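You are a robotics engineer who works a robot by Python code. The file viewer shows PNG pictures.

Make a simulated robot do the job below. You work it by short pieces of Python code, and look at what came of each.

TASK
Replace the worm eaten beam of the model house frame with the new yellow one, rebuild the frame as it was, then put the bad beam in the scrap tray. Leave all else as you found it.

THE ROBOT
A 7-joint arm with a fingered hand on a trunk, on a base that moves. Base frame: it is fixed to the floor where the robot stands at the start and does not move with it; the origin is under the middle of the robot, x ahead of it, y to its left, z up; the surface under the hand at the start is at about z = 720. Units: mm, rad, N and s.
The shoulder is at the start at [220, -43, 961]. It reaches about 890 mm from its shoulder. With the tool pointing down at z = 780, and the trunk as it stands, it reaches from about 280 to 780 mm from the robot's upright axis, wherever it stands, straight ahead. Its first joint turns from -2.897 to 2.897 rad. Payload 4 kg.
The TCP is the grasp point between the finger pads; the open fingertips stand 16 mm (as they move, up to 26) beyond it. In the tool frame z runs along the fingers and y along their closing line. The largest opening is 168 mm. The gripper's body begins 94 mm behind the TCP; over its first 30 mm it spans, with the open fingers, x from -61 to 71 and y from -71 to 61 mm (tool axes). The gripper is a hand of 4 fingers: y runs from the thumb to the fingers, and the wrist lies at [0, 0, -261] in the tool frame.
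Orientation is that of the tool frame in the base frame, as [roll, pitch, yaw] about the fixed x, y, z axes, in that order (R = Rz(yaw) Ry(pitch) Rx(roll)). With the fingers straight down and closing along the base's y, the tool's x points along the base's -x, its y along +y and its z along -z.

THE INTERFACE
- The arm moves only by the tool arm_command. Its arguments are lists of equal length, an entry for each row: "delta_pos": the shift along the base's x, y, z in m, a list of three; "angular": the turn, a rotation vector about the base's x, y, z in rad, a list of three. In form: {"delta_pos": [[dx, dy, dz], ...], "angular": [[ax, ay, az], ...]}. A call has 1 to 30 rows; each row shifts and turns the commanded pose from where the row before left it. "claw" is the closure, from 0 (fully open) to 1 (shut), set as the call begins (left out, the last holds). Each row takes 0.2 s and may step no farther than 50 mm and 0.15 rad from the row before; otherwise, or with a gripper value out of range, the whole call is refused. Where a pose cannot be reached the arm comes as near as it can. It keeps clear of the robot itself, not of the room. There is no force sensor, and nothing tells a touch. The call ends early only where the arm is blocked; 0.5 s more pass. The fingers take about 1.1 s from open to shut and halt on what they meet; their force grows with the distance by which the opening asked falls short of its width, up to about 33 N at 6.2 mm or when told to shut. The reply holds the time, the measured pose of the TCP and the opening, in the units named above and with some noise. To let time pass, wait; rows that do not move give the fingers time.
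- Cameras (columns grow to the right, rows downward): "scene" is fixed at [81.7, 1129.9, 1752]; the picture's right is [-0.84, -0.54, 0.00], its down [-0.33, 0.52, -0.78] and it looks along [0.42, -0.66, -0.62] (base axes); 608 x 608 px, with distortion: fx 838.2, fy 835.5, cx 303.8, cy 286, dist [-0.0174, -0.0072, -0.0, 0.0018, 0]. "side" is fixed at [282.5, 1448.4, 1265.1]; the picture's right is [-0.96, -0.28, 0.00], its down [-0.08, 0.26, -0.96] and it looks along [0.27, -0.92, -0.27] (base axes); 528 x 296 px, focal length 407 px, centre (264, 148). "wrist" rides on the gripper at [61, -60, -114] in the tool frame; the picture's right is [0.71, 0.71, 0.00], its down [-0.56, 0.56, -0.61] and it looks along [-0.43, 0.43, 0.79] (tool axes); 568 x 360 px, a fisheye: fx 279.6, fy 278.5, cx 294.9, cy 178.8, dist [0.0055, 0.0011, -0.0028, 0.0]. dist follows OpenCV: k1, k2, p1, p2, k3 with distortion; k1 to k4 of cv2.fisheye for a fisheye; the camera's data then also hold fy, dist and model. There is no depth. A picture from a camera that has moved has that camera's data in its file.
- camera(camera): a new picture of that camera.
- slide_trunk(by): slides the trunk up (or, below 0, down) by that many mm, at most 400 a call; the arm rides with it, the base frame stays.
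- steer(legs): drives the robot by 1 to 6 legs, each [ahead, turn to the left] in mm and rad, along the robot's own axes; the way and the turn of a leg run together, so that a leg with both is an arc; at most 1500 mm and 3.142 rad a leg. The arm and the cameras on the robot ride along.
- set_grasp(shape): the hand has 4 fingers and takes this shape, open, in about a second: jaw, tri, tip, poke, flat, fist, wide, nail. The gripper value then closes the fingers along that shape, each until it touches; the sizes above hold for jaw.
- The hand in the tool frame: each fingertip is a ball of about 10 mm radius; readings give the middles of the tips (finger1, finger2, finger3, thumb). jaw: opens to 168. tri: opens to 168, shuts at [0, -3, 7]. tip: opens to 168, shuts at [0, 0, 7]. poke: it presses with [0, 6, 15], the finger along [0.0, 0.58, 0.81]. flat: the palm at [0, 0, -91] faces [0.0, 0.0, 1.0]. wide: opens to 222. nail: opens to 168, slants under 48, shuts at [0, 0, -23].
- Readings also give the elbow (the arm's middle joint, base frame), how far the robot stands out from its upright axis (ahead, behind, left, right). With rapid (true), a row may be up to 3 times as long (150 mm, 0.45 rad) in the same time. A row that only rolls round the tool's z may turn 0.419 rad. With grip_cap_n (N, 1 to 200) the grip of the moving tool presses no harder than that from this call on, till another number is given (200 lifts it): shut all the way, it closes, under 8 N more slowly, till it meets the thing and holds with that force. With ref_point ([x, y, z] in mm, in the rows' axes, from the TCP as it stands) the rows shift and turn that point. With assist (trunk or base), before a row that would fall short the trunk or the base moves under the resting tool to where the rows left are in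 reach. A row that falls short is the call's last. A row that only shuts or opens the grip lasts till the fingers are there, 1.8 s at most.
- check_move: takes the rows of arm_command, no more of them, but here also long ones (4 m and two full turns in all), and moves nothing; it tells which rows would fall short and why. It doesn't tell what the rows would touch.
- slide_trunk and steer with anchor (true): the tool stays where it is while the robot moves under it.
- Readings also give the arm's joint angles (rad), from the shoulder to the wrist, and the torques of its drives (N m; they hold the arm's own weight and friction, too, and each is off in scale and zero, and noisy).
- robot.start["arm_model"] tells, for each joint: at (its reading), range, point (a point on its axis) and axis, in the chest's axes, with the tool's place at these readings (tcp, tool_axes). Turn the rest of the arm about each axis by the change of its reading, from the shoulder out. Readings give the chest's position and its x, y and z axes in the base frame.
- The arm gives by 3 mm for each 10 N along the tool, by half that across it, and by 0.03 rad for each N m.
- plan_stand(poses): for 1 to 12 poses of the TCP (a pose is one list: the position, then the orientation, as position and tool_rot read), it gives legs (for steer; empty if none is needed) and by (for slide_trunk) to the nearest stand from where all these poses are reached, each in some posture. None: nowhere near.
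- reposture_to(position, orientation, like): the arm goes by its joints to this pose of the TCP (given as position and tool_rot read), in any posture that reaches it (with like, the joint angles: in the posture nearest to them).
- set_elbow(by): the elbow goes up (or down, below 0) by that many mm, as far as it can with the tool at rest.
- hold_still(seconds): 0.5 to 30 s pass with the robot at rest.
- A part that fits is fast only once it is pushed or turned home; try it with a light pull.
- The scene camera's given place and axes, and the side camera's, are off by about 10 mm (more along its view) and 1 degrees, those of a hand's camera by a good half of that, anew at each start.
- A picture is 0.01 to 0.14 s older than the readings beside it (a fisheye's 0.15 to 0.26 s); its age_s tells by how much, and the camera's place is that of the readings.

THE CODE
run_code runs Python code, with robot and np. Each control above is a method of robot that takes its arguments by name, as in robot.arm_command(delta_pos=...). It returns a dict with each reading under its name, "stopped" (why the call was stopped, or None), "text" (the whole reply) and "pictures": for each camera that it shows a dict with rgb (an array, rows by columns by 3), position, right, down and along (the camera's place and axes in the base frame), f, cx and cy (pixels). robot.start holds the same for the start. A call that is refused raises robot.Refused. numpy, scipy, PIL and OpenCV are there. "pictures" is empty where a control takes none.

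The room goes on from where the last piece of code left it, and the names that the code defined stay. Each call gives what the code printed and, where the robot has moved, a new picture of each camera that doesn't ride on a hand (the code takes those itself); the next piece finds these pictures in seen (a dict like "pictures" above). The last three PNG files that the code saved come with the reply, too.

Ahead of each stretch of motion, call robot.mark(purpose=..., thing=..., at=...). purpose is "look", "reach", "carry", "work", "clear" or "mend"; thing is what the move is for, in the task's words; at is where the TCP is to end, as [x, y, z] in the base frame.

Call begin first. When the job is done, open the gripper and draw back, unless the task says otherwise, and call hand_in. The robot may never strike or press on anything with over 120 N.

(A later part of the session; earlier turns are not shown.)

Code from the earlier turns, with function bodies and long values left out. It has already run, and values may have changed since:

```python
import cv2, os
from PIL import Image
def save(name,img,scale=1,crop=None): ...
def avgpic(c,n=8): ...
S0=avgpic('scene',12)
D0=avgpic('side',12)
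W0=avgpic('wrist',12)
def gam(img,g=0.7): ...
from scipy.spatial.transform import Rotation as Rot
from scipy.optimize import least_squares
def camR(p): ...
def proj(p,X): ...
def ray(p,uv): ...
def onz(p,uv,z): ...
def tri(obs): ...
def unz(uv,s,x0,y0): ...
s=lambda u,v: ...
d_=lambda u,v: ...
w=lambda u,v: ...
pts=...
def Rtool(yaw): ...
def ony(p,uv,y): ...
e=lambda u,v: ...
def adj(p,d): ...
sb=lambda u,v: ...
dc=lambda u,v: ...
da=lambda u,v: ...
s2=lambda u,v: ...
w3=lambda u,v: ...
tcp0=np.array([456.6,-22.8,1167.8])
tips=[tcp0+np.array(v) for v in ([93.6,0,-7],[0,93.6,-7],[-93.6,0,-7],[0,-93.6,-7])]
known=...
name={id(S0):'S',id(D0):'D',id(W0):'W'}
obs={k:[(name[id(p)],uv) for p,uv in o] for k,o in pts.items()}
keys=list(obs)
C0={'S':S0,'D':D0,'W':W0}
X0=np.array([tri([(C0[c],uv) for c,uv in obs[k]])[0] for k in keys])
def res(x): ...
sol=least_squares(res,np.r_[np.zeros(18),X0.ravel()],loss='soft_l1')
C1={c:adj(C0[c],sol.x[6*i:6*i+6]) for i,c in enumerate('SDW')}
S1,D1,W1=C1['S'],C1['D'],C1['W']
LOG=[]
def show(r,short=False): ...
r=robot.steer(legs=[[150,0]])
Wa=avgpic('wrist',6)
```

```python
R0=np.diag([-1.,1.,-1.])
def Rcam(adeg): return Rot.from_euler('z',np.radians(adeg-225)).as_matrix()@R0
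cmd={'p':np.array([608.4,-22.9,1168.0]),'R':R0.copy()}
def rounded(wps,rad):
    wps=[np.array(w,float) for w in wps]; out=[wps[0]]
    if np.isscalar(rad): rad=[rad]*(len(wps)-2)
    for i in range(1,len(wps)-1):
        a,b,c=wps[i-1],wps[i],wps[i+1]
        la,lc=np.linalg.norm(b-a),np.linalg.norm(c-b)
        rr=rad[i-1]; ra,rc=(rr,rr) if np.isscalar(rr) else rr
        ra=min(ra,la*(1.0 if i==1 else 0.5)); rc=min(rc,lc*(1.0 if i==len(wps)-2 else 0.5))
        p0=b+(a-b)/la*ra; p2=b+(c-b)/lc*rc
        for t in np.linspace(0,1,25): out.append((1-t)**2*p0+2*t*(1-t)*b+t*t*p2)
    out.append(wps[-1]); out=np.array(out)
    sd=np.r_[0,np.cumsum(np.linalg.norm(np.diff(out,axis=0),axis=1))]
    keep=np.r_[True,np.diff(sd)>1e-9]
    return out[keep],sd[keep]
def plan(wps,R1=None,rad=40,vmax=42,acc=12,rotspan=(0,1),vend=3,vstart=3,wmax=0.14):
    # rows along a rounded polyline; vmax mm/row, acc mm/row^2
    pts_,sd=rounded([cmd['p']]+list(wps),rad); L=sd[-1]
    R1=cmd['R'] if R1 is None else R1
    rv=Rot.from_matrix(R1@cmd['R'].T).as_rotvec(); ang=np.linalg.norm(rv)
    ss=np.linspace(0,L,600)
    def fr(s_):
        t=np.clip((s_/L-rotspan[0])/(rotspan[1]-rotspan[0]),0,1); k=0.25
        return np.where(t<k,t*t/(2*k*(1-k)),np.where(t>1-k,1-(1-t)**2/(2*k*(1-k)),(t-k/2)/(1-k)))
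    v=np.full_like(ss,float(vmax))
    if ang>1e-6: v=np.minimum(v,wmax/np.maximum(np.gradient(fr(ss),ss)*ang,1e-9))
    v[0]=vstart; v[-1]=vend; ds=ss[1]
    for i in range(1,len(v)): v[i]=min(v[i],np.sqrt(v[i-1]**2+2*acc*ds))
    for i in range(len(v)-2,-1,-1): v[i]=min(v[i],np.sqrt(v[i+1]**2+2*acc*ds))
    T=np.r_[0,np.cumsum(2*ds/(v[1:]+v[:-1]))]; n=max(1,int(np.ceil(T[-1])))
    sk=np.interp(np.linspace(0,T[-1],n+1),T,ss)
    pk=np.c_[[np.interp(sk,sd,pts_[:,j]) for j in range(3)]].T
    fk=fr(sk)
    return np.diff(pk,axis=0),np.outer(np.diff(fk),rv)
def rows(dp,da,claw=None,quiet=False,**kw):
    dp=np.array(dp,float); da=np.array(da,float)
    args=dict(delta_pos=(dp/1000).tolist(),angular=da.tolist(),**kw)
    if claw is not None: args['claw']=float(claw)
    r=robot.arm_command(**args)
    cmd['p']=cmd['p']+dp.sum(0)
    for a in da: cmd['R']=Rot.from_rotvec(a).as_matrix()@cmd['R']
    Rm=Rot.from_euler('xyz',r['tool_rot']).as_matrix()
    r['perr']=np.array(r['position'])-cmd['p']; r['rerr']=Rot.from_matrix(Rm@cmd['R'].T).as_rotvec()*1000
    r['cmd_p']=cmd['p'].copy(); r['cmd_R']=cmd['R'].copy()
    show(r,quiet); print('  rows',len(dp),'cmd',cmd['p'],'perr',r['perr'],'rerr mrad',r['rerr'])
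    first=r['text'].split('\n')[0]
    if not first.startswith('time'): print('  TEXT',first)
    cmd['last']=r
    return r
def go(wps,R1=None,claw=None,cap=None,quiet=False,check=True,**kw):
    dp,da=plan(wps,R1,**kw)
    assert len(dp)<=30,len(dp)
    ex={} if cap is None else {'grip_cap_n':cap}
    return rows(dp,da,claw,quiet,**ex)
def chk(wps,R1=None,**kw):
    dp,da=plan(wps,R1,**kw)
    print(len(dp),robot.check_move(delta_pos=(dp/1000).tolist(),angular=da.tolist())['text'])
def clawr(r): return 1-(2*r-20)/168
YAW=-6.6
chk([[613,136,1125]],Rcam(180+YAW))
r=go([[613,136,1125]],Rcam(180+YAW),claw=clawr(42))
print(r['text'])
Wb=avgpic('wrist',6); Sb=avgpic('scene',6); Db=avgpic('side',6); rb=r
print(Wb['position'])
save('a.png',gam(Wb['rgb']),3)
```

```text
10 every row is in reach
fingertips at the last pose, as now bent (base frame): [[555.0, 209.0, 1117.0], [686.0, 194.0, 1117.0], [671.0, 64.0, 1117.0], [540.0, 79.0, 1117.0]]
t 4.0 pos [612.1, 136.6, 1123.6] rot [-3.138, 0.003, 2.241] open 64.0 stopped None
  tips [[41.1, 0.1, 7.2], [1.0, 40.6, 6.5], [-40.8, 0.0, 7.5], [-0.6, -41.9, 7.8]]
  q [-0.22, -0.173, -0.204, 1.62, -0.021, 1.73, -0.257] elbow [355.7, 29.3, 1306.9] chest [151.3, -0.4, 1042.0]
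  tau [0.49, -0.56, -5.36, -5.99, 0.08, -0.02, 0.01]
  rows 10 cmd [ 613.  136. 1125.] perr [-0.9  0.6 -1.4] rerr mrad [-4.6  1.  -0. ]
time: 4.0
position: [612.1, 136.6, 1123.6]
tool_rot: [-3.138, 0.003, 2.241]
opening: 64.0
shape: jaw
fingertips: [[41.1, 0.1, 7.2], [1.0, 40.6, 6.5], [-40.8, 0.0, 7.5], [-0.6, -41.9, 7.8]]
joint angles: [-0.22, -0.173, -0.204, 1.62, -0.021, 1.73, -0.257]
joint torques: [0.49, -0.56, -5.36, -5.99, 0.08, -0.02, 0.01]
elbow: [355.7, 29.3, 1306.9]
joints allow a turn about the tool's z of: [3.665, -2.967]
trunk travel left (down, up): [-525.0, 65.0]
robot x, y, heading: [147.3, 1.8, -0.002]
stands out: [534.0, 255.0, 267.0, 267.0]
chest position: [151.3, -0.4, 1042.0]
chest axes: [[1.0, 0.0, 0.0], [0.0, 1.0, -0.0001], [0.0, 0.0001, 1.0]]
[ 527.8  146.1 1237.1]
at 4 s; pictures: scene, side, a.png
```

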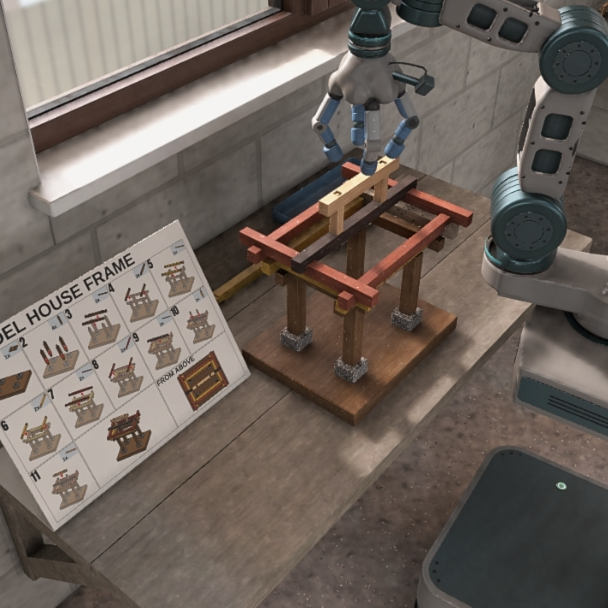

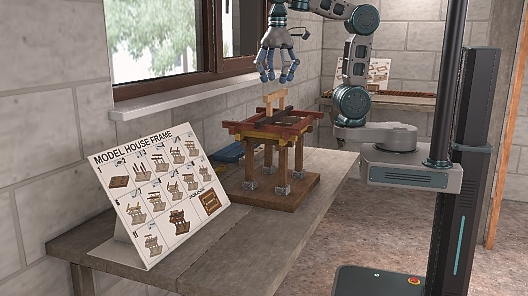

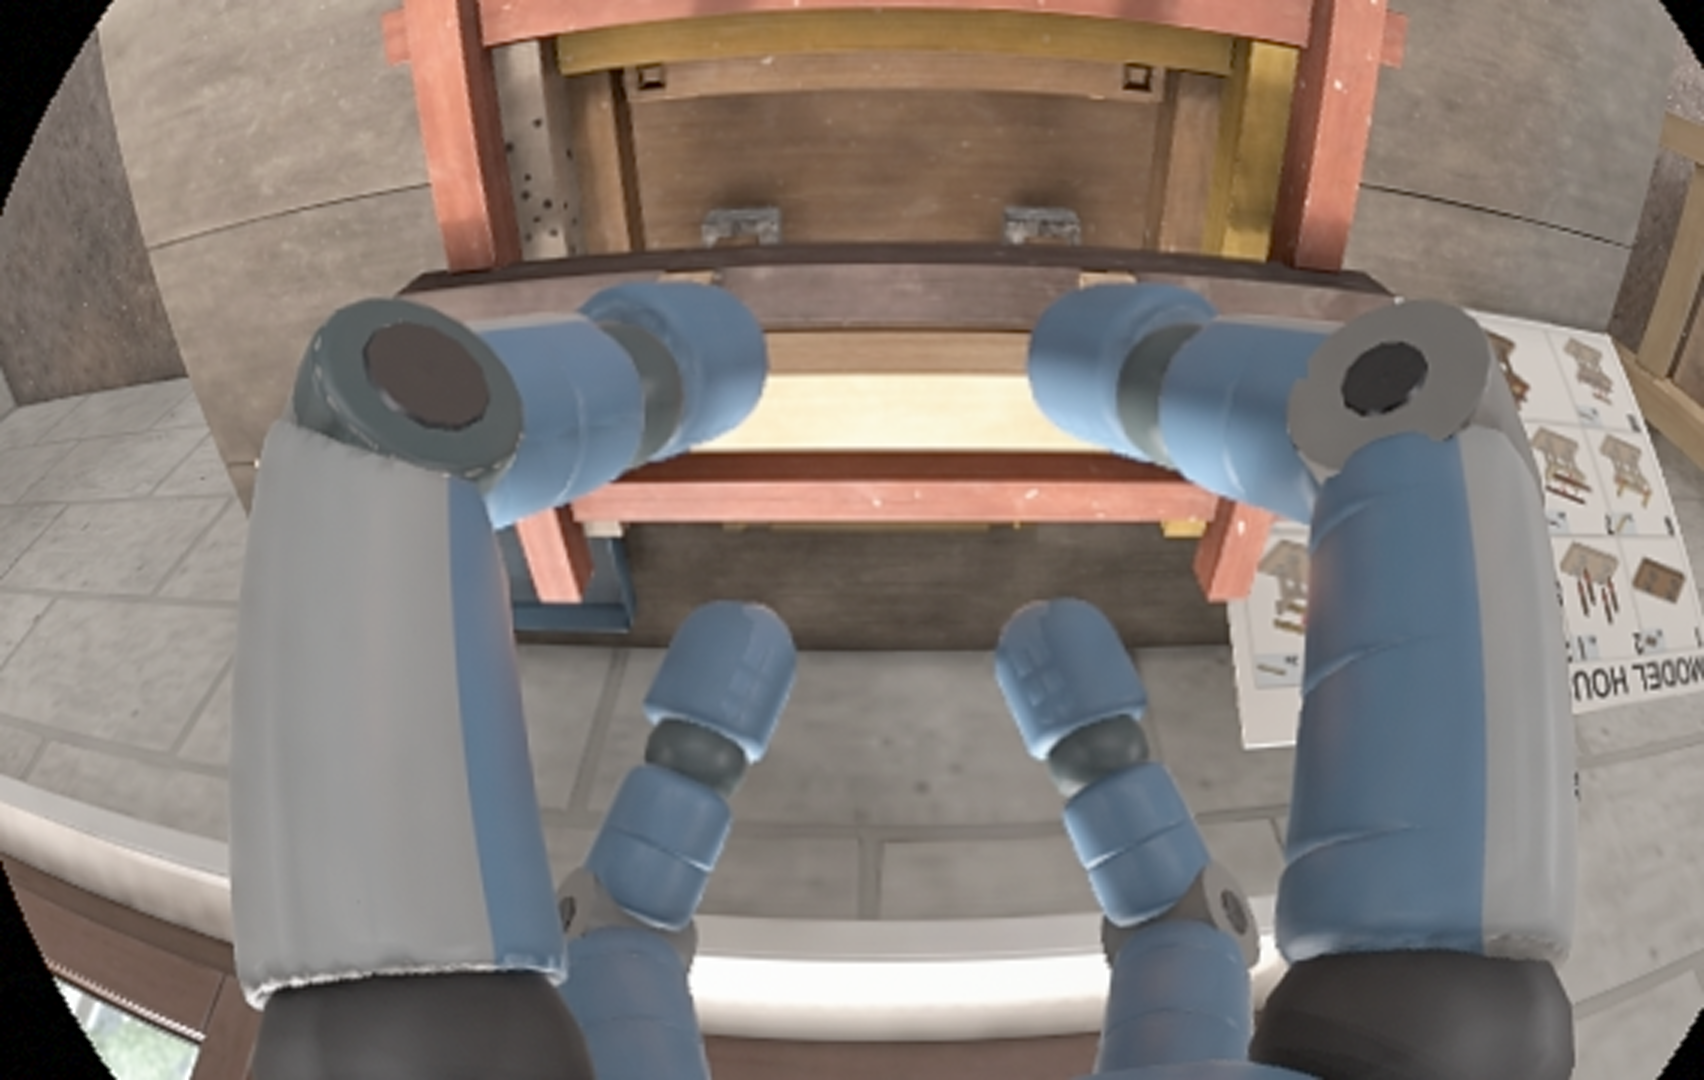

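```python
wa=lambda u,v:unz((u,v),6,220,5)
# model parameters
PN=['cx','cy','yaw','zd','s','h','w','Ld','vr','Lrc','ur','Lrl','vy','Lyc','uy','Lyl','zr','Lr','vp','zb','ub','vb']
PV=dict(cx=613,cy=136,yaw=-6.6,zd=999,s=11,h=22,w=17.5,Ld=157,vr=133,Lrc=128,ur=93,Lrl=157,vy=115,Lyc=115,uy=78,Lyl=140,zr=1071,Lr=94,vp=60,zb=747,ub=125,vb=158)
def F2W(M,X):
    X=np.atleast_2d(np.array(X,float)); c,s_=np.cos(np.radians(M['yaw'])),np.sin(np.radians(M['yaw']))
    return np.c_[M['cx']+c*X[:,0]-s_*X[:,1],M['cy']+s_*X[:,0]+c*X[:,1],X[:,2]]
def W2F(M,X):
    X=np.atleast_2d(np.array(X,float)); c,s_=np.cos(np.radians(M['yaw'])),np.sin(np.radians(M['yaw']))
    dx,dy=X[:,0]-M['cx'],X[:,1]-M['cy']
    return np.c_[c*dx+s_*dy,-s_*dx+c*dy,X[:,2]]
def boxes(M):
    w2=M['w']/2; h=M['h']; z=lambda k:M['zd']-k*M['s']; B={}
    B['ridge']=(-w2,w2,-M['Lr'],M['Lr'],M['zr']-h,M['zr'])
    B['dark']=(-w2,w2,-M['Ld'],M['Ld'],z(0)-h,z(0))
    for n,g in (('-',-1),('+',1)):
        B['post'+n]=(-w2,w2,g*M['vp']-w2,g*M['vp']+w2,z(0),M['zr']-h)
        B['rc'+n]=(-M['Lrc'],M['Lrc'],g*M['vr']-w2,g*M['vr']+w2,z(1)-h,z(1))
        B['rl'+n]=(g*M['ur']-w2,g*M['ur']+w2,-M['Lrl'],M['Lrl'],z(2)-h,z(2))
        B['yc'+n]=(-M['Lyc'],M['Lyc'],g*M['vy']-w2,g*M['vy']+w2,z(3)-h,z(3))
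        B['yl'+n]=(g*M['uy']-w2,g*M['uy']+w2,-M['Lyl'],M['Lyl'],z(4)-h,z(4))
    B['base']=(-M['ub'],M['ub'],-M['vb'],M['vb'],720,M['zb'])
    return B
def corner(B,n,a,b,c): 
    x=B[n]; return [x[0+(a>0)],x[2+(b>0)],x[4+(c>0)]]
O=[('S',s(998,105),'ridge',-1,-1,1),('S',s(955,86),'ridge',1,-1,1),('S',s(640,351),'ridge',-1,1,1),('S',s(594,329),'ridge',1,1,1),('S',s(640,410),'ridge',-1,1,-1),('S',s(596,388),'ridge',1,1,-1),
('S',s(1086,221),'dark',-1,-1,1),('S',s(1046,204),'dark',1,-1,1),('S',s(501,641),'dark',-1,1,1),('S',s(457,618),'dark',1,1,1),('S',s(503,692),'dark',-1,1,-1),
('S',s(1364,389),'rc-',-1,-1,1),('S',s(1334,414),'rc-',-1,1,1),('S',s(739,134),'rc-',1,-1,1),('S',s(710,153),'rc-',1,1,1),('S',s(1331,462),'rc-',-1,1,-1),('S',s(711,205),'rc-',1,1,-1),
('S',s(859,813),'rc+',-1,1,1),('S',s(893,784),'rc+',-1,-1,1),('S',s(195,482),'rc+',1,1,1),('S',s(233,458),'rc+',1,-1,1),('S',s(858,866),'rc+',-1,1,-1),
('S',s(236,569),'rl+',1,1,1),('S',s(274,593),'rl+',-1,1,1),('S',s(276,646),'rl+',-1,1,-1),('S',s(692,801),'rl-',1,1,1),('S',s(736,826),'rl-',-1,1,1),('S',s(737,879),'rl-',-1,1,-1),
('S',s(305,630),'yl+',1,1,1),('S',s(346,652),'yl+',-1,1,1),('S',s(347,703),'yl+',-1,1,-1),('S',s(1260,524),'yc-',-1,1,-1),('S',s(842,886),'yc+',-1,1,-1),
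('S',s(1287,912),'base',-1,-1,1),('S',unz((620,1142),4,200,130),'base',-1,1,1),('S',unz((168,880),4,200,130),'base',1,1,1),('S',unz((620,1186),4,200,130),'base',-1,1,-1),
('D',d_(745,106),'ridge',-1,-1,1),('D',d_(583,168),'ridge',-1,1,1),('D',d_(546,166),'ridge',1,1,1),('D',d_(1001,790),'base',-1,-1,1),('D',d_(219,372),'rc+',1,1,1),('D',d_(219,418),'rc+',1,1,-1),('D',d_(785,1103),'base',-1,1,-1),('D',d_(1032,300),'rc-',-1,-1,1),('D',d_(490,260),'rc-',1,1,1),
('W0',w(840,853),'ridge',-1,-1,1),('W0',w(793,880),'ridge',1,-1,1),('W0',w(1200,1108),'ridge',-1,1,1),('W0',w(1168,1124),'ridge',1,1,1),
('W0',w(718,553),'dark',-1,-1,1),('W0',w(683,585),'dark',1,-1,1),('W0',w(1258,1017),'dark',-1,1,1),('W0',w(729,519),'dark',-1,-1,-1),
('W0',w(1076,335),'rc-',-1,-1,1),('W0',w(1110,380),'rc-',-1,1,1),('W0',w(523,762),'rc-',1,-1,1),('W0',w(557,788),'rc-',1,1,1),('W0',w(1483,866),'rc+',-1,1,1),('W0',w(1466,842),'rc+',-1,-1,1),
('W0',w(1019,124),'base',-1,-1,1),('W0',w(1356,570),'base',-1,1,1),('W0',w(661,427),'base',1,-1,1),('W0',w(904,378),'rl-',1,-1,1),('W0',w(541,675),'rl+',1,-1,1),
('Wa',wa(857,868),'ridge',-1,-1,1),('Wa',wa(750,928),'ridge',1,-1,1),('Wa',wa(1268,1472),'ridge',-1,1,1),('Wa',wa(1196,1508),'ridge',1,1,1),
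('Wa',wa(548,373),'dark',-1,-1,1),('Wa',wa(472,432),'dark',1,-1,1),('Wa',wa(1172,56),'rc-',-1,-1,1),('Wa',wa(1220,137),'rc-',-1,1,1),('Wa',wa(40,856),'rc-',1,-1,1),('Wa',wa(101,910),'rc-',1,1,1),
('Wa',wa(957,64),'rl-',-1,-1,1),('Wa',wa(104,685),'rl+',1,-1,1),('Wa',wa(164,633),'rl+',-1,-1,1),('Wa',wa(183,592),'rl+',-1,-1,-1),('Wa',wa(780,1519),'rc+',1,1,1),('Wa',wa(178,428),'base',1,-1,1),('Wa',wa(218,858),'yc-',1,1,1),
('Wb',w3(540,601),'rc-',1,-1,1),('Wb',w3(581,602),'rc-',1,1,1),('Wb',w3(1208,600),'rc+',1,-1,1),('Wb',w3(1248,600),'rc+',1,1,1),('Wb',w3(382,13),'rl-',-1,-1,1),('Wb',w3(387,62),'rl-',1,-1,1),('Wb',w3(1408,15),'rl-',-1,1,1),('Wb',w3(1402,66),'rl-',1,1,1),
('Wb',w3(420,272),'dark',-1,-1,-1),('Wb',w3(1362,272),'dark',-1,1,-1),('Wb',w3(398,292),'dark',-1,-1,1),('Wb',w3(587,537),'yc-',1,-1,1),('Wb',w3(620,537),'yc-',1,1,1),('Wb',w3(1166,537),'yc+',1,-1,1)]
TC=np.array([61,-60,-114.]); 
Rc0=camR(W0)@Rot.from_euler('xyz',robot.start['tool_rot']).as_matrix()
with np.printoptions(precision=4):
    print(Rc0, camR(Wb)@Rot.from_euler('xyz',rb['tool_rot']).as_matrix())
a_=np.arcsin(0.6115); q2=np.sqrt(.5)
RC=np.array([[q2,q2,0],[-q2*np.cos(a_),q2*np.cos(a_),-np.sin(a_)],[-q2*np.sin(a_),q2*np.sin(a_),np.cos(a_)]])
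def wcam(pic,p,R,mount):
    q=dict(pic); q['position']=p+R@(TC+mount[:3])
    Rm=RC@Rot.from_rotvec(mount[3:6]).as_matrix().T@R.T
    q['right'],q['down'],q['along']=Rm; return q
def poseof(pic):
    R=camR(pic).T@RC; return pic['position']-R@TC,R
def mixpose(pic,r):
    p,R=poseof(pic); R2=Rot.from_euler('xyz',r['tool_rot']).as_matrix()
    return (p+np.array(r['position']))/2, Rot.from_matrix([R,R2]).mean().as_matrix()
TP={'W0':mixpose(W0,robot.start),'Wa':mixpose(Wa,LOG[0]),'Wb':mixpose(Wb,rb)}
for k,pic in (('W0',W0),('Wa',Wa),('Wb',Wb)): print(k,poseof(pic)[0],np.round(Rot.from_matrix(poseof(pic)[1]).as_euler('xyz'),4).tolist())
WP={'W0':W0,'Wa':Wa,'Wb':Wb}
def unpack(x):
    M=dict(zip(PN,x[:len(PN)])); y=x[len(PN):]
    C={'S':adj(S0,y[0:6]),'D':adj(D0,y[6:12])}; mount=y[12:18]
    for i,k in enumerate(WP):
        d=y[18+6*i:24+6*i]; C[k]=wcam(WP[k],TP[k][0]+d[:3],Rot.from_rotvec(d[3:]).as_matrix()@TP[k][1],mount)
    return M,C,y
x0=np.r_[[PV[k] for k in PN],np.zeros(36)]
def res(x):
    M,C,y=unpack(x); B=boxes(M); r=[]
    for c,uv,n,a,b,cc in O: r+=list((proj(C[c],F2W(M,corner(B,n,a,b,cc)))[0]-uv)/0.4)
    for c,uv,Xi in known: r+=list((proj(C[c],Xi)[0]-uv)/0.8)
    r+=list(y[0:3]/8)+list(y[3:6]/0.012)+list(y[6:9]/8)+list(y[9:12]/0.012)+list(y[12:15]/4)+list(y[15:18]/0.007)
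    for i in range(3): r+=list(y[18+6*i:21+6*i]/0.6)+list(y[21+6*i:24+6*i]/0.0015)
    r+=list((x[:len(PN)]-x0[:len(PN)])/20)
    return np.array(r)
sol=least_squares(res,x0,loss='soft_l1',x_scale='jac')
M,C,y=unpack(sol.x); print(sol.cost,{k:round(v,2) for k,v in M.items()})
with np.printoptions(precision=4): print(y.reshape(-1,6))
B=boxes(M)
for c,uv,n,a,b,cc in O:
    e_=proj(C[c],F2W(M,corner(B,n,a,b,cc)))[0]-uv
    if np.abs(e_).max()>0.7: print(c,n,a,b,cc,e_)
```

```text
[[ 0.7075  0.7067 -0.0011]
 [-0.5574  0.5571 -0.6156]
 [-0.4345  0.4361  0.7881]] [[ 0.7071  0.7072  0.0016]
 [-0.5574  0.5587 -0.6141]
 [-0.4352  0.4333  0.7892]]
W0 [ 456.9  -23.2 1168.4] [3.1378, 0.0009, 3.1415]
Wa [ 610.9  -22.9 1168.5] [3.1393, 0.0025, -3.1415]
Wb [ 613.   134.8 1123.4] [-3.1392, 0.0064, 2.2409]
81.45096989913911 {'cx': np.float64(614.62), 'cy': np.float64(137.05), 'yaw': np.float64(-6.64), 'zd': np.float64(998.56), 's': np.float64(11.48), 'h': np.float64(20.83), 'w': np.float64(17.1), 'Ld': np.float64(158.65), 'vr': np.float64(134.54), 'Lrc': np.float64(129.82), 'ur': np.float64(90.11), 'Lrl': np.float64(159.29), 'vy': np.float64(119.36), 'Lyc': np.float64(114.92), 'uy': np.float64(73.86), 'Lyl': np.float64(146.21), 'zr': np.float64(1071.4), 'Lr': np.float64(94.51), 'vp': np.float64(60.0), 'zb': np.float64(745.0), 'ub': np.float64(123.61), 'vb': np.float64(158.69)}
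[[ 1.5068  7.2406  0.8538  0.0003  0.0064  0.0042]
 [-4.8605  9.3909  3.9835  0.0025  0.0088 -0.0075]
 [-2.3111  0.5411 11.067   0.0005  0.0054  0.0018]
 [ 0.2324  0.0863  0.2215  0.0002 -0.0007  0.0001]
 [-1.0971  0.3864 -0.0874  0.0007  0.      0.0004]
 [-0.0938 -1.0991 -0.2149  0.0001  0.0018 -0.0006]]
S dark 1 1 1 [0.1 0.7]
S dark -1 1 -1 [-0.4  1.2]
S rc- -1 1 1 [ 1.1 -0.5]
S rc- 1 1 -1 [-0.9 -0.3]
S rl+ -1 1 1 [ 0.7 -0.1]
S rl+ -1 1 -1 [ 0.7 -0.1]
S yc+ -1 1 -1 [-0.2 -1.3]
S base -1 1 -1 [-0.8 -0.2]
W0 ridge 1 1 1 [-1.  -0.2]
W0 dark -1 -1 -1 [ 0.9 -0.1]
W0 base -1 -1 1 [-0.3  1.3]
Wa ridge -1 -1 1 [-0.9 -0.3]
Wa dark -1 -1 1 [0.8 0.8]
Wa dark 1 -1 1 [-0.2  1. ]
Wa rc+ 1 1 1 [0.5 0.8]
Wb rc- 1 -1 1 [ 0.7 -0.3]
Wb rc+ 1 1 1 [-0.8 -0.1]
Wb dark -1 -1 -1 [ 1.7 -0.2]
Wb dark -1 -1 1 [-0.7  0.8]
Wb yc- 1 -1 1 [-1.2 -0.1]
Wb yc- 1 1 1 [ 0.7 -0.1]
at 4 s; pictures: none, as the robot has not moved
```

```python
from scipy.ndimage import map_coordinates, gaussian_filter
def box_edges(b):
    E=[]
    for ax in range(3):
        o=[i for i in range(3) if i!=ax]
        for i in (0,1):
            for j in (0,1): E.append((ax,o[0],i,o[1],j))
    return E
def edge_pt(b,e,t):
    ax,a1,i,a2,j=e; t=np.atleast_1d(t); X=np.zeros((len(t),3))
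    X[:,ax]=b[2*ax]+(b[2*ax+1]-b[2*ax])*t; X[:,a1]=b[2*a1+i]; X[:,a2]=b[2*a2+j]; return X
def occluded(B,c,X,eps=0.3,grow=0.0,skip=None):
    d=X-c; occ=np.zeros(len(X),bool); L=np.linalg.norm(d,axis=1)
    d=np.where(np.abs(d)<1e-9,1e-9,d)
    for n,b in B.items():
        g=-eps if n==skip else grow
        lo=np.array(b[0::2])-g; hi=np.array(b[1::2])+g
        t1=(lo-c)/d; t2=(hi-c)/d
        tn=np.minimum(t1,t2).max(1); tf=np.maximum(t1,t2).min(1)
        occ|=(tn<tf)&(tn<1)&(tf>0)
    return occ
def lin(img): return (img.astype(np.float32)/255)**2.2
def find_edges(img,uv,nrm,rng=2.5,mask=None,thr=0.012):
    im=img.astype(np.float32)/255
    ts=np.arange(-rng-1,rng+1.01,0.25); tg=np.c_[-nrm[:,1],nrm[:,0]]
    prof=0
    for o in (-1,0,1):
        Pp=uv[:,None,:]+ts[None,:,None]*nrm[:,None,:]+o*tg[:,None,:]
        prof=prof+np.stack([map_coordinates(im[:,:,k],[Pp[...,1],Pp[...,0]],order=3,mode='nearest') for k in range(3)],-1)/3
    g=np.linalg.norm(prof[:,4:]-prof[:,:-4],axis=-1); tt=ts[2:-2]
    gw=g*np.exp(-0.5*(tt/(rng*0.9))**2)
    ispk=np.zeros_like(g,bool); ispk[:,1:-1]=(g[:,1:-1]>=g[:,:-2])&(g[:,1:-1]>=g[:,2:])
    k=np.argmax(np.where(ispk,gw,-1),1); k=np.clip(k,1,len(tt)-2); i=np.arange(len(uv))
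    a,b,c=g[i,k-1],g[i,k],g[i,k+1]; off=tt[k]+0.25*0.5*(a-c)/np.minimum(a-2*b+c,-1e-9)
    ok=ispk[i,k]&(b>thr)&(np.abs(off)<rng)
    H,Wd=img.shape[:2]
    ok&=(uv[:,0]>4)&(uv[:,0]<Wd-5)&(uv[:,1]>4)&(uv[:,1]<H-5)
    if mask is not None: ok&=~mask[np.clip(uv[:,1].round().astype(int),0,H-1),np.clip(uv[:,0].round().astype(int),0,Wd-1)]
    return off,ok,b
def polymask(polys,grow=3):
    m=np.zeros((360,568),np.uint8)
    for p in polys: cv2.fillPoly(m,[np.round(np.array(p)/3).astype(np.int32)],1)
    return cv2.dilate(m,np.ones((2*grow+1,2*grow+1),np.uint8))>0
mask_open=polymask([[(430,70),(490,110),(502,170),(440,320),(450,400),(420,470),(465,590),(560,930),(545,790),(545,740),(600,715),(655,745),(650,940),(690,1080),(250,1080),(172,680),(180,440),(220,300),(300,220),(305,170),(370,85)],
 [(1350,75),(1430,100),(1485,180),(1520,275),(1580,340),(1620,520),(1622,800),(1580,1080),(1100,1080),(1135,900),(1135,740),(1190,712),(1245,745),(1255,880),(1290,920),(1320,780),(1385,470),(1360,390),(1325,250),(1290,160),(1300,105)]])
mask_b=polymask([[(370,295),(440,305),(475,315),(580,312),(630,280),(720,285),(770,340),(755,410),(660,470),(500,530),(570,900),(640,700),(705,600),(770,600),(800,660),(700,930),(710,1080),(240,1080),(228,700),(255,460),(300,350)],
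 [(1028,340),(1080,285),(1170,285),(1220,318),(1340,320),(1400,298),(1470,315),(1540,480),(1578,760),(1575,1080),(1095,1080),(1100,930),(995,660),(1025,600),(1090,598),(1148,700),(1275,900),(1310,520),(1130,460),(1040,410)]])
MASK={'W0':mask_open,'Wa':mask_open,'Wb':mask_b,'S':None,'D':None}
def sample_edges(B,names,toW,cam,camF,mask,rng=2.5,step=3.0):
    out=[]
    for n in names:
        b=B[n]
        for e in box_edges(b):
            ends=proj(cam,toW(edge_pt(b,e,[0,1]))); Lp=np.linalg.norm(ends[1]-ends[0])
            if Lp<6: continue
            k=max(1,int((Lp-4)/step)); t=(2+(np.arange(k)+0.5)/k*(Lp-4))/Lp
            X=edge_pt(b,e,t); vis=~occluded(B,camF,X,skip=n,grow=1.5)
            if not vis.any(): continue
            t=t[vis]; X=X[vis]; uv=proj(cam,toW(X)); tg=proj(cam,toW(edge_pt(b,e,t+1e-3)))-uv; tg/=np.linalg.norm(tg,axis=1)[:,None]
            nrm=np.c_[-tg[:,1],tg[:,0]]
            off,ok,st=find_edges(cam['rgb'],uv,nrm,rng,mask)
            # skip edges with a parallel edge of the same box too close in the picture
            for e2 in box_edges(b):
                if e2!=e and e2[0]==e[0]:
                    X2=edge_pt(b,e2,t); v2=~occluded({n:b},camF,X2,skip=n)
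                    ok&=~(v2&(np.abs(((proj(cam,toW(X2))-uv)*nrm).sum(1))<2.5))
            if ok.any(): out.append((n,e,t[ok],(uv+off[:,None]*nrm)[ok],nrm[ok],np.clip(st[ok]/0.06,0.2,1)))
    return out
NAMES=['ridge','dark','post-','post+','rc-','rc+','rl-','rl+','yc-','yc+','yl-','yl+','base']
def overlay(cam,B,toW,scale,crop,names=None,name='a.png',camF=None):
    x0,y0,x1,y1=crop; img=cv2.resize(gam(cam['rgb'])[y0:y1,x0:x1],None,fx=scale,fy=scale,interpolation=cv2.INTER_CUBIC)
    for n in (names or B):
        for e in box_edges(B[n]):
            Lm=B[n][2*e[0]+1]-B[n][2*e[0]]
            X=edge_pt(B[n],e,np.linspace(0,1,max(4,int(Lm/2.5)))); vis=~occluded(B,camF,X,skip=n,grow=-0.2)
            for u,v in proj(cam,toW(X))[vis]: cv2.circle(img,(int(round((u-x0+.5)*scale-.5)),int(round((v-y0+.5)*scale-.5))),1,(0,255,0),-1)
    Image.fromarray(img).save(name)
xs=sol.x.copy()
for it,rng in enumerate((2.5,2.0,1.5)):
    M,C,y=unpack(xs); B=boxes(M)
    ED={c:sample_edges(B,NAMES,lambda X:F2W(M,X),C[c],W2F(M,C[c]['position'])[0],MASK[c],rng) for c in C}
    def res2(x):
        M,C,y=unpack(x); B=boxes(M); r=[]
        for c in ED:
            X=np.vstack([edge_pt(B[n],e,t) for n,e,t,uv,nr,wt in ED[c]]); uv=np.vstack([q[3] for q in ED[c]]); nr=np.vstack([q[4] for q in ED[c]])
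            wt=np.concatenate([q[5]/max(1,len(q[5])/4)**0.35 for q in ED[c]])
            r.append(((proj(C[c],F2W(M,X))-uv)*nr).sum(1)*wt/0.35)
        for c,uv,Xi in known: r.append((proj(C[c],Xi)[0]-uv)/0.8)
        r+=[y[0:3]/8,y[3:6]/0.012,y[6:9]/8,y[9:12]/0.012,y[12:15]/6,y[15:18]/0.007]
        for i in range(3): r+=[y[18+6*i:21+6*i]/0.6,y[21+6*i:24+6*i]/0.0015]
        r.append((x[:len(PN)]-x0[:len(PN)])/20)
        return np.concatenate(r)
    sol2=least_squares(res2,xs,loss='soft_l1',x_scale='jac'); xs=sol2.x
    M,C,y=unpack(xs); print(sol2.cost,len(sol2.fun),{k:float(round(v,2)) for k,v in M.items()})
with np.printoptions(precision=4): print(y.reshape(-1,6))
cov=np.linalg.inv(sol2.jac.T@sol2.jac); print(dict(zip(PN,np.round(np.sqrt(np.diag(cov))[:len(PN)],2).tolist())))
B=boxes(M)
overlay(C['Wa'],B,lambda X:F2W(M,X),5,(220,5,470,265),name='a.png',camF=W2F(M,C['Wa']['position'])[0])
overlay(C['Wb'],B,lambda X:F2W(M,X),4,(110,0,490,220),name='b.png',camF=W2F(M,C['Wb']['position'])[0])
overlay(C['S'],B,lambda X:F2W(M,X),5,(225,140,485,340),name='c.png',camF=W2F(M,C['S']['position'])[0])
```

```text
715.8603586856191 3734 {'cx': 614.2, 'cy': 136.82, 'yaw': -6.62, 'zd': 999.91, 's': 11.93, 'h': 21.65, 'w': 17.76, 'Ld': 159.15, 'vr': 134.5, 'Lrc': 129.4, 'ur': 89.72, 'Lrl': 159.2, 'vy': 119.58, 'Lyc': 114.5, 'uy': 74.71, 'Lyl': 144.3, 'zr': 1071.63, 'Lr': 94.82, 'vp': 59.68, 'zb': 747.44, 'ub': 123.23, 'vb': 159.4}
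586.1885924505744 3806 {'cx': 614.21, 'cy': 136.7, 'yaw': -6.61, 'zd': 999.92, 's': 11.97, 'h': 21.63, 'w': 17.83, 'Ld': 159.17, 'vr': 134.49, 'Lrc': 129.36, 'ur': 89.68, 'Lrl': 159.24, 'vy': 119.61, 'Lyc': 114.48, 'uy': 74.78, 'Lyl': 144.25, 'zr': 1071.53, 'Lr': 94.78, 'vp': 59.72, 'zb': 747.51, 'ub': 123.27, 'vb': 159.44}
455.4536133590733 3785 {'cx': 614.08, 'cy': 136.83, 'yaw': -6.61, 'zd': 999.85, 's': 11.97, 'h': 21.6, 'w': 17.81, 'Ld': 159.27, 'vr': 134.58, 'Lrc': 129.42, 'ur': 89.7, 'Lrl': 159.33, 'vy': 119.68, 'Lyc': 114.55, 'uy': 74.81, 'Lyl': 144.26, 'zr': 1071.54, 'Lr': 94.86, 'vp': 59.75, 'zb': 747.51, 'ub': 123.39, 'vb': 159.5}
[[ 2.763   7.2576 -0.8471 -0.001   0.0069  0.0032]
 [ 0.3462  4.0916 -0.6858 -0.0003  0.0102 -0.0105]
 [-2.3085  0.036  11.1655 -0.0004  0.0063  0.0007]
 [ 0.7734 -0.0381 -0.3679  0.0009 -0.      0.0012]
 [-1.3756  0.2865 -0.0711  0.0021  0.0005  0.0004]
 [-0.1126 -0.2222  0.4029 -0.0049  0.0036 -0.0028]]
{'cx': 0.66, 'cy': 1.32, 'yaw': 0.16, 'zd': 0.52, 's': 0.05, 'h': 0.1, 'w': 0.06, 'Ld': 0.35, 'vr': 0.29, 'Lrc': 0.28, 'ur': 0.19, 'Lrl': 0.35, 'vy': 0.26, 'Lyc': 0.3, 'uy': 0.18, 'Lyl': 0.33, 'zr': 0.64, 'Lr': 0.26, 'vp': 0.26, 'zb': 0.35, 'ub': 0.28, 'vb': 0.35}
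at 4 s; pictures: a.png, b.png, c.png
```

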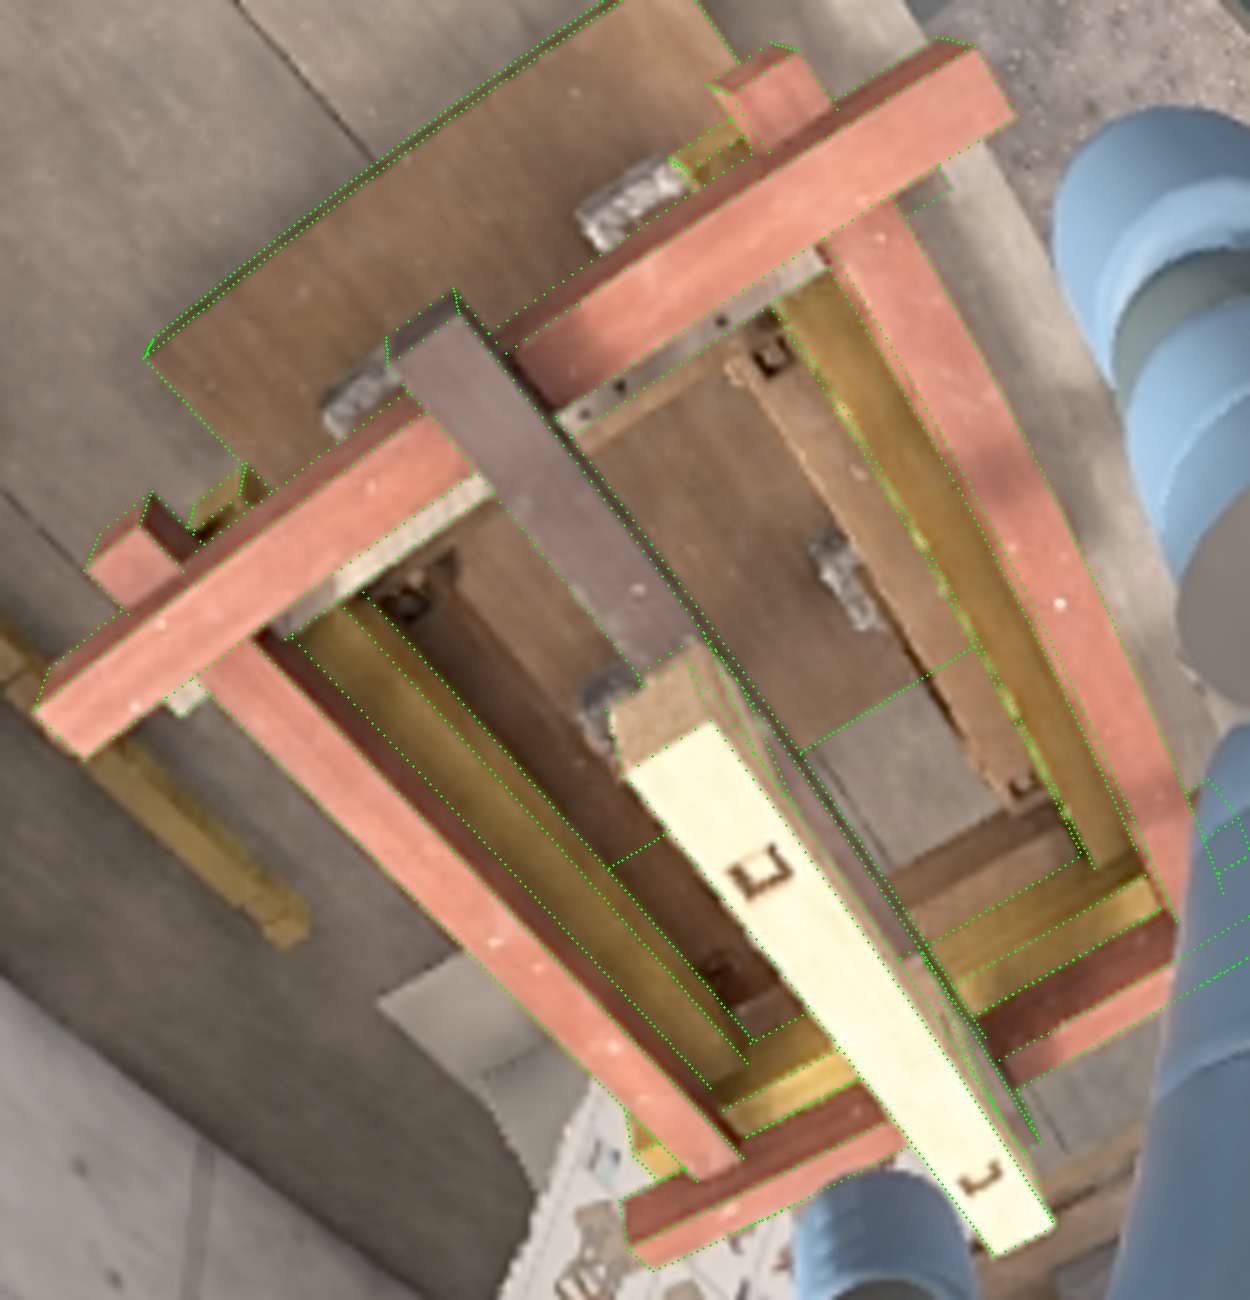

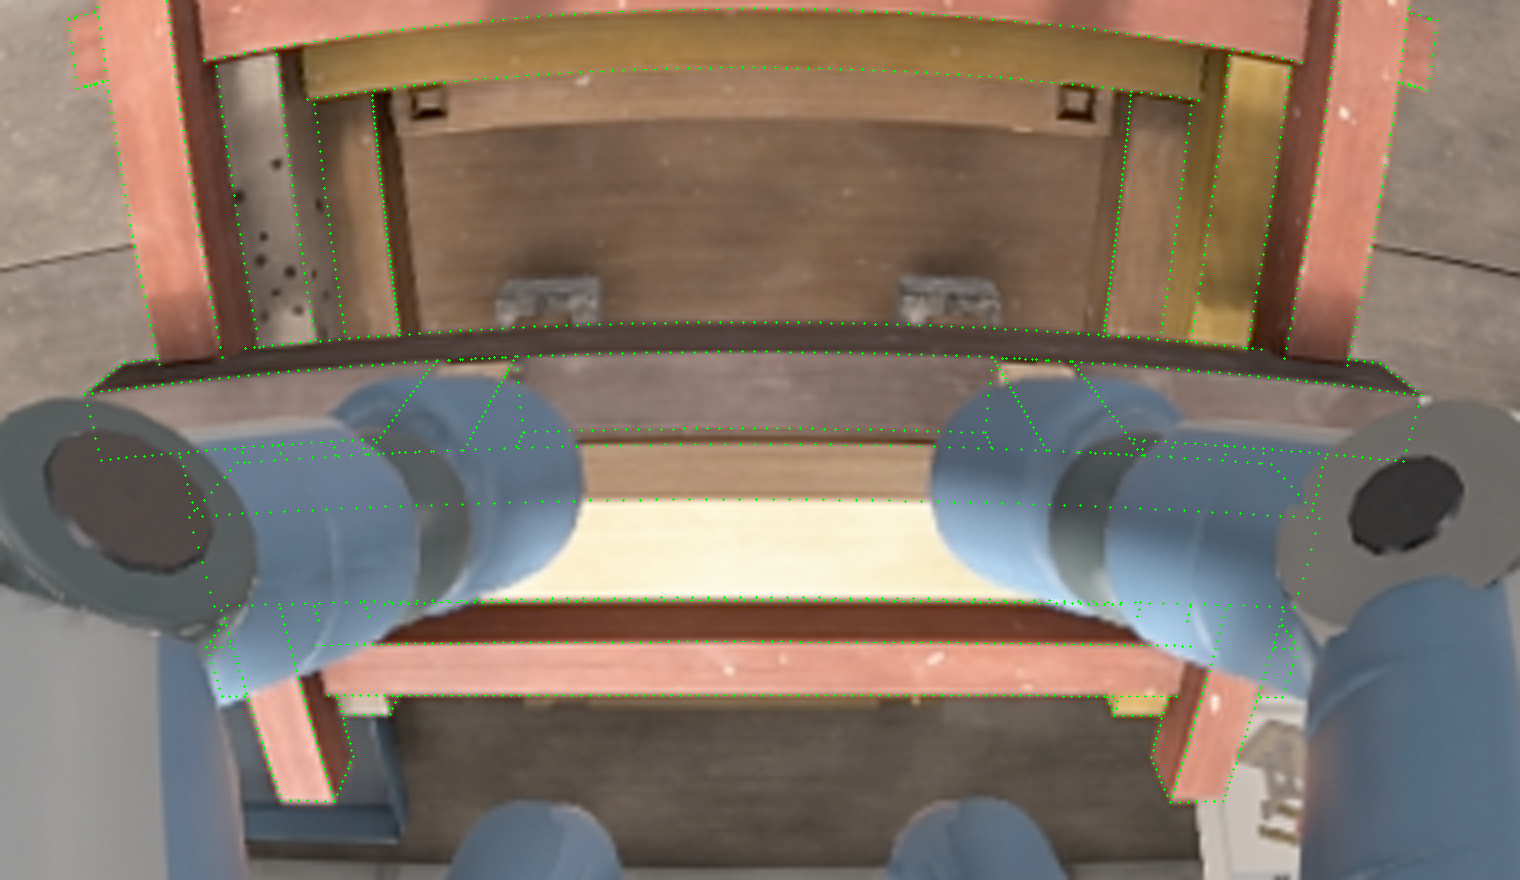

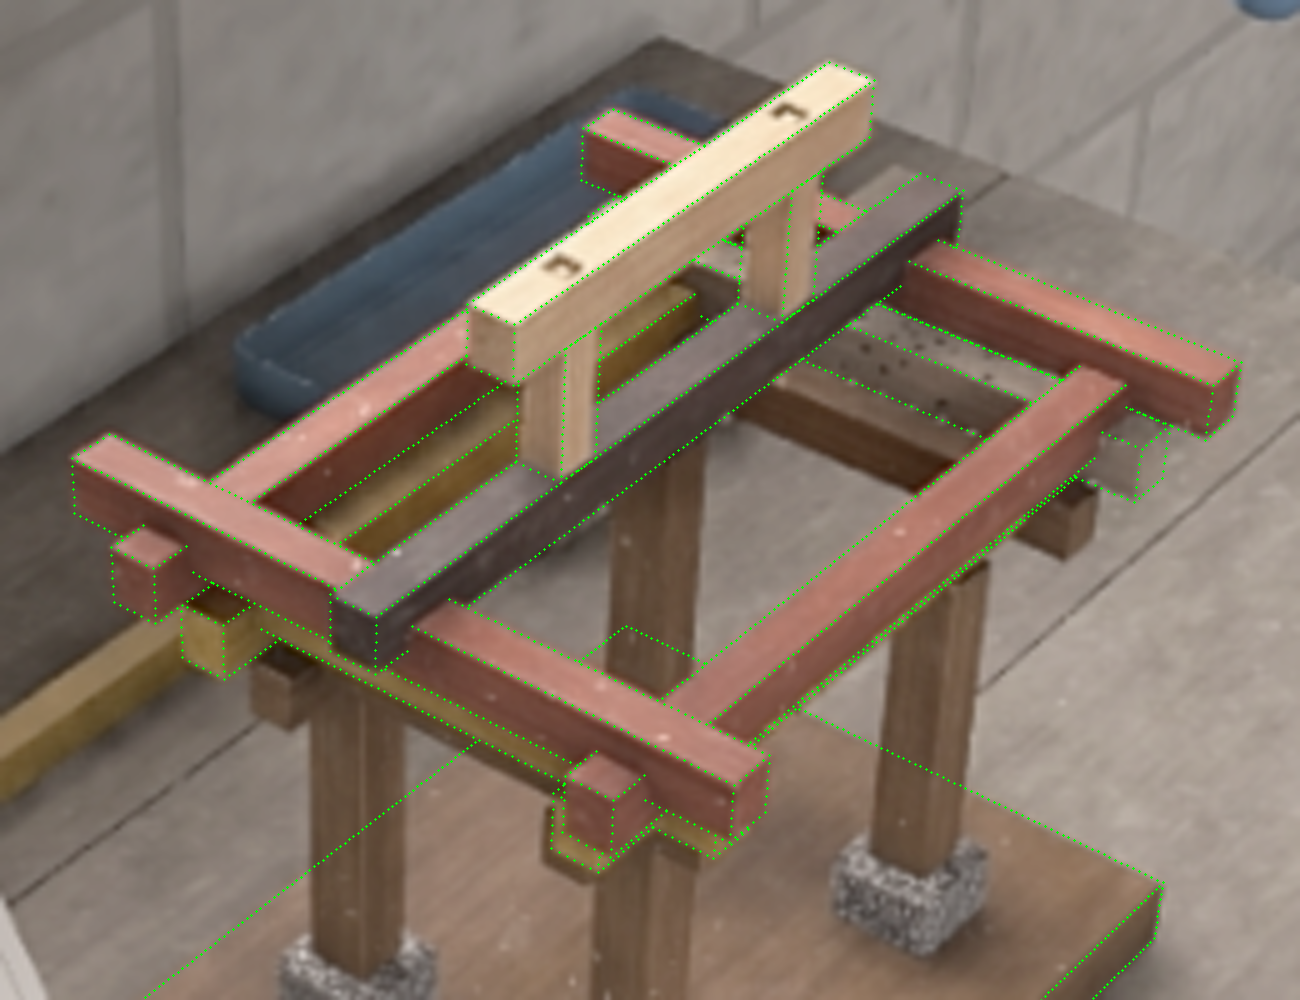

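```python
mount=y[12:18].copy()
def tipover(pic,tips_,mount,name,scale=4,crop=(80,10,520,300),rho=10):
    cam=wcam(pic,np.zeros(3),np.eye(3),mount)
    x0,y0,x1,y1=crop; img=cv2.resize(gam(pic['rgb'])[y0:y1,x0:x1],None,fx=scale,fy=scale,interpolation=cv2.INTER_CUBIC)
    for t in tips_:
        t=np.array(t,float); d=t-cam['position']; L=np.linalg.norm(d); d/=L
        a=np.cross(d,[0,0,1.]); a/=np.linalg.norm(a); b=np.cross(d,a)
        for rr,col in ((rho,(0,255,0)),(12,(255,255,0)),(0.01,(255,0,0))):
            th=np.linspace(0,2*np.pi,60); X=t+rr/np.sqrt(1-(rr/L)**2)*(np.outer(np.cos(th),a)+np.outer(np.sin(th),b))
            for u,v in proj(cam,X): cv2.circle(img,(int(round((u-x0+.5)*scale-.5)),int(round((v-y0+.5)*scale-.5))),1,col,-1)
    Image.fromarray(img).save(name)
sym=lambda r_,z=7.2:[[r_,0,z],[0,r_,z],[-r_,0,z],[0,-r_,z]]
tipover(W0,sym(93.3),mount,'a.png',3)
tipover(Wb,sym(41.2),mount,'b.png',6,(180,80,420,270))
img=gam(Sb['rgb']); x0,y0,x1,y1=300,110,430,190; sc=10
img=cv2.resize(img[y0:y1,x0:x1],None,fx=sc,fy=sc,interpolation=cv2.INTER_CUBIC)
pb,Rb=TP['Wb']
for t in sym(41.2):
    X=pb+Rb@np.array(t); u,v=proj(C['S'],X)[0]; rr=10*838/np.dot(X-C['S']['position'],C['S']['along'])
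    cv2.circle(img,(int((u-x0+.5)*sc),int((v-y0+.5)*sc)),int(rr*sc),(0,255,0),1)
Image.fromarray(img).save('c.png')
```

```text
at 4 s; pictures: a.png, b.png, c.png
```

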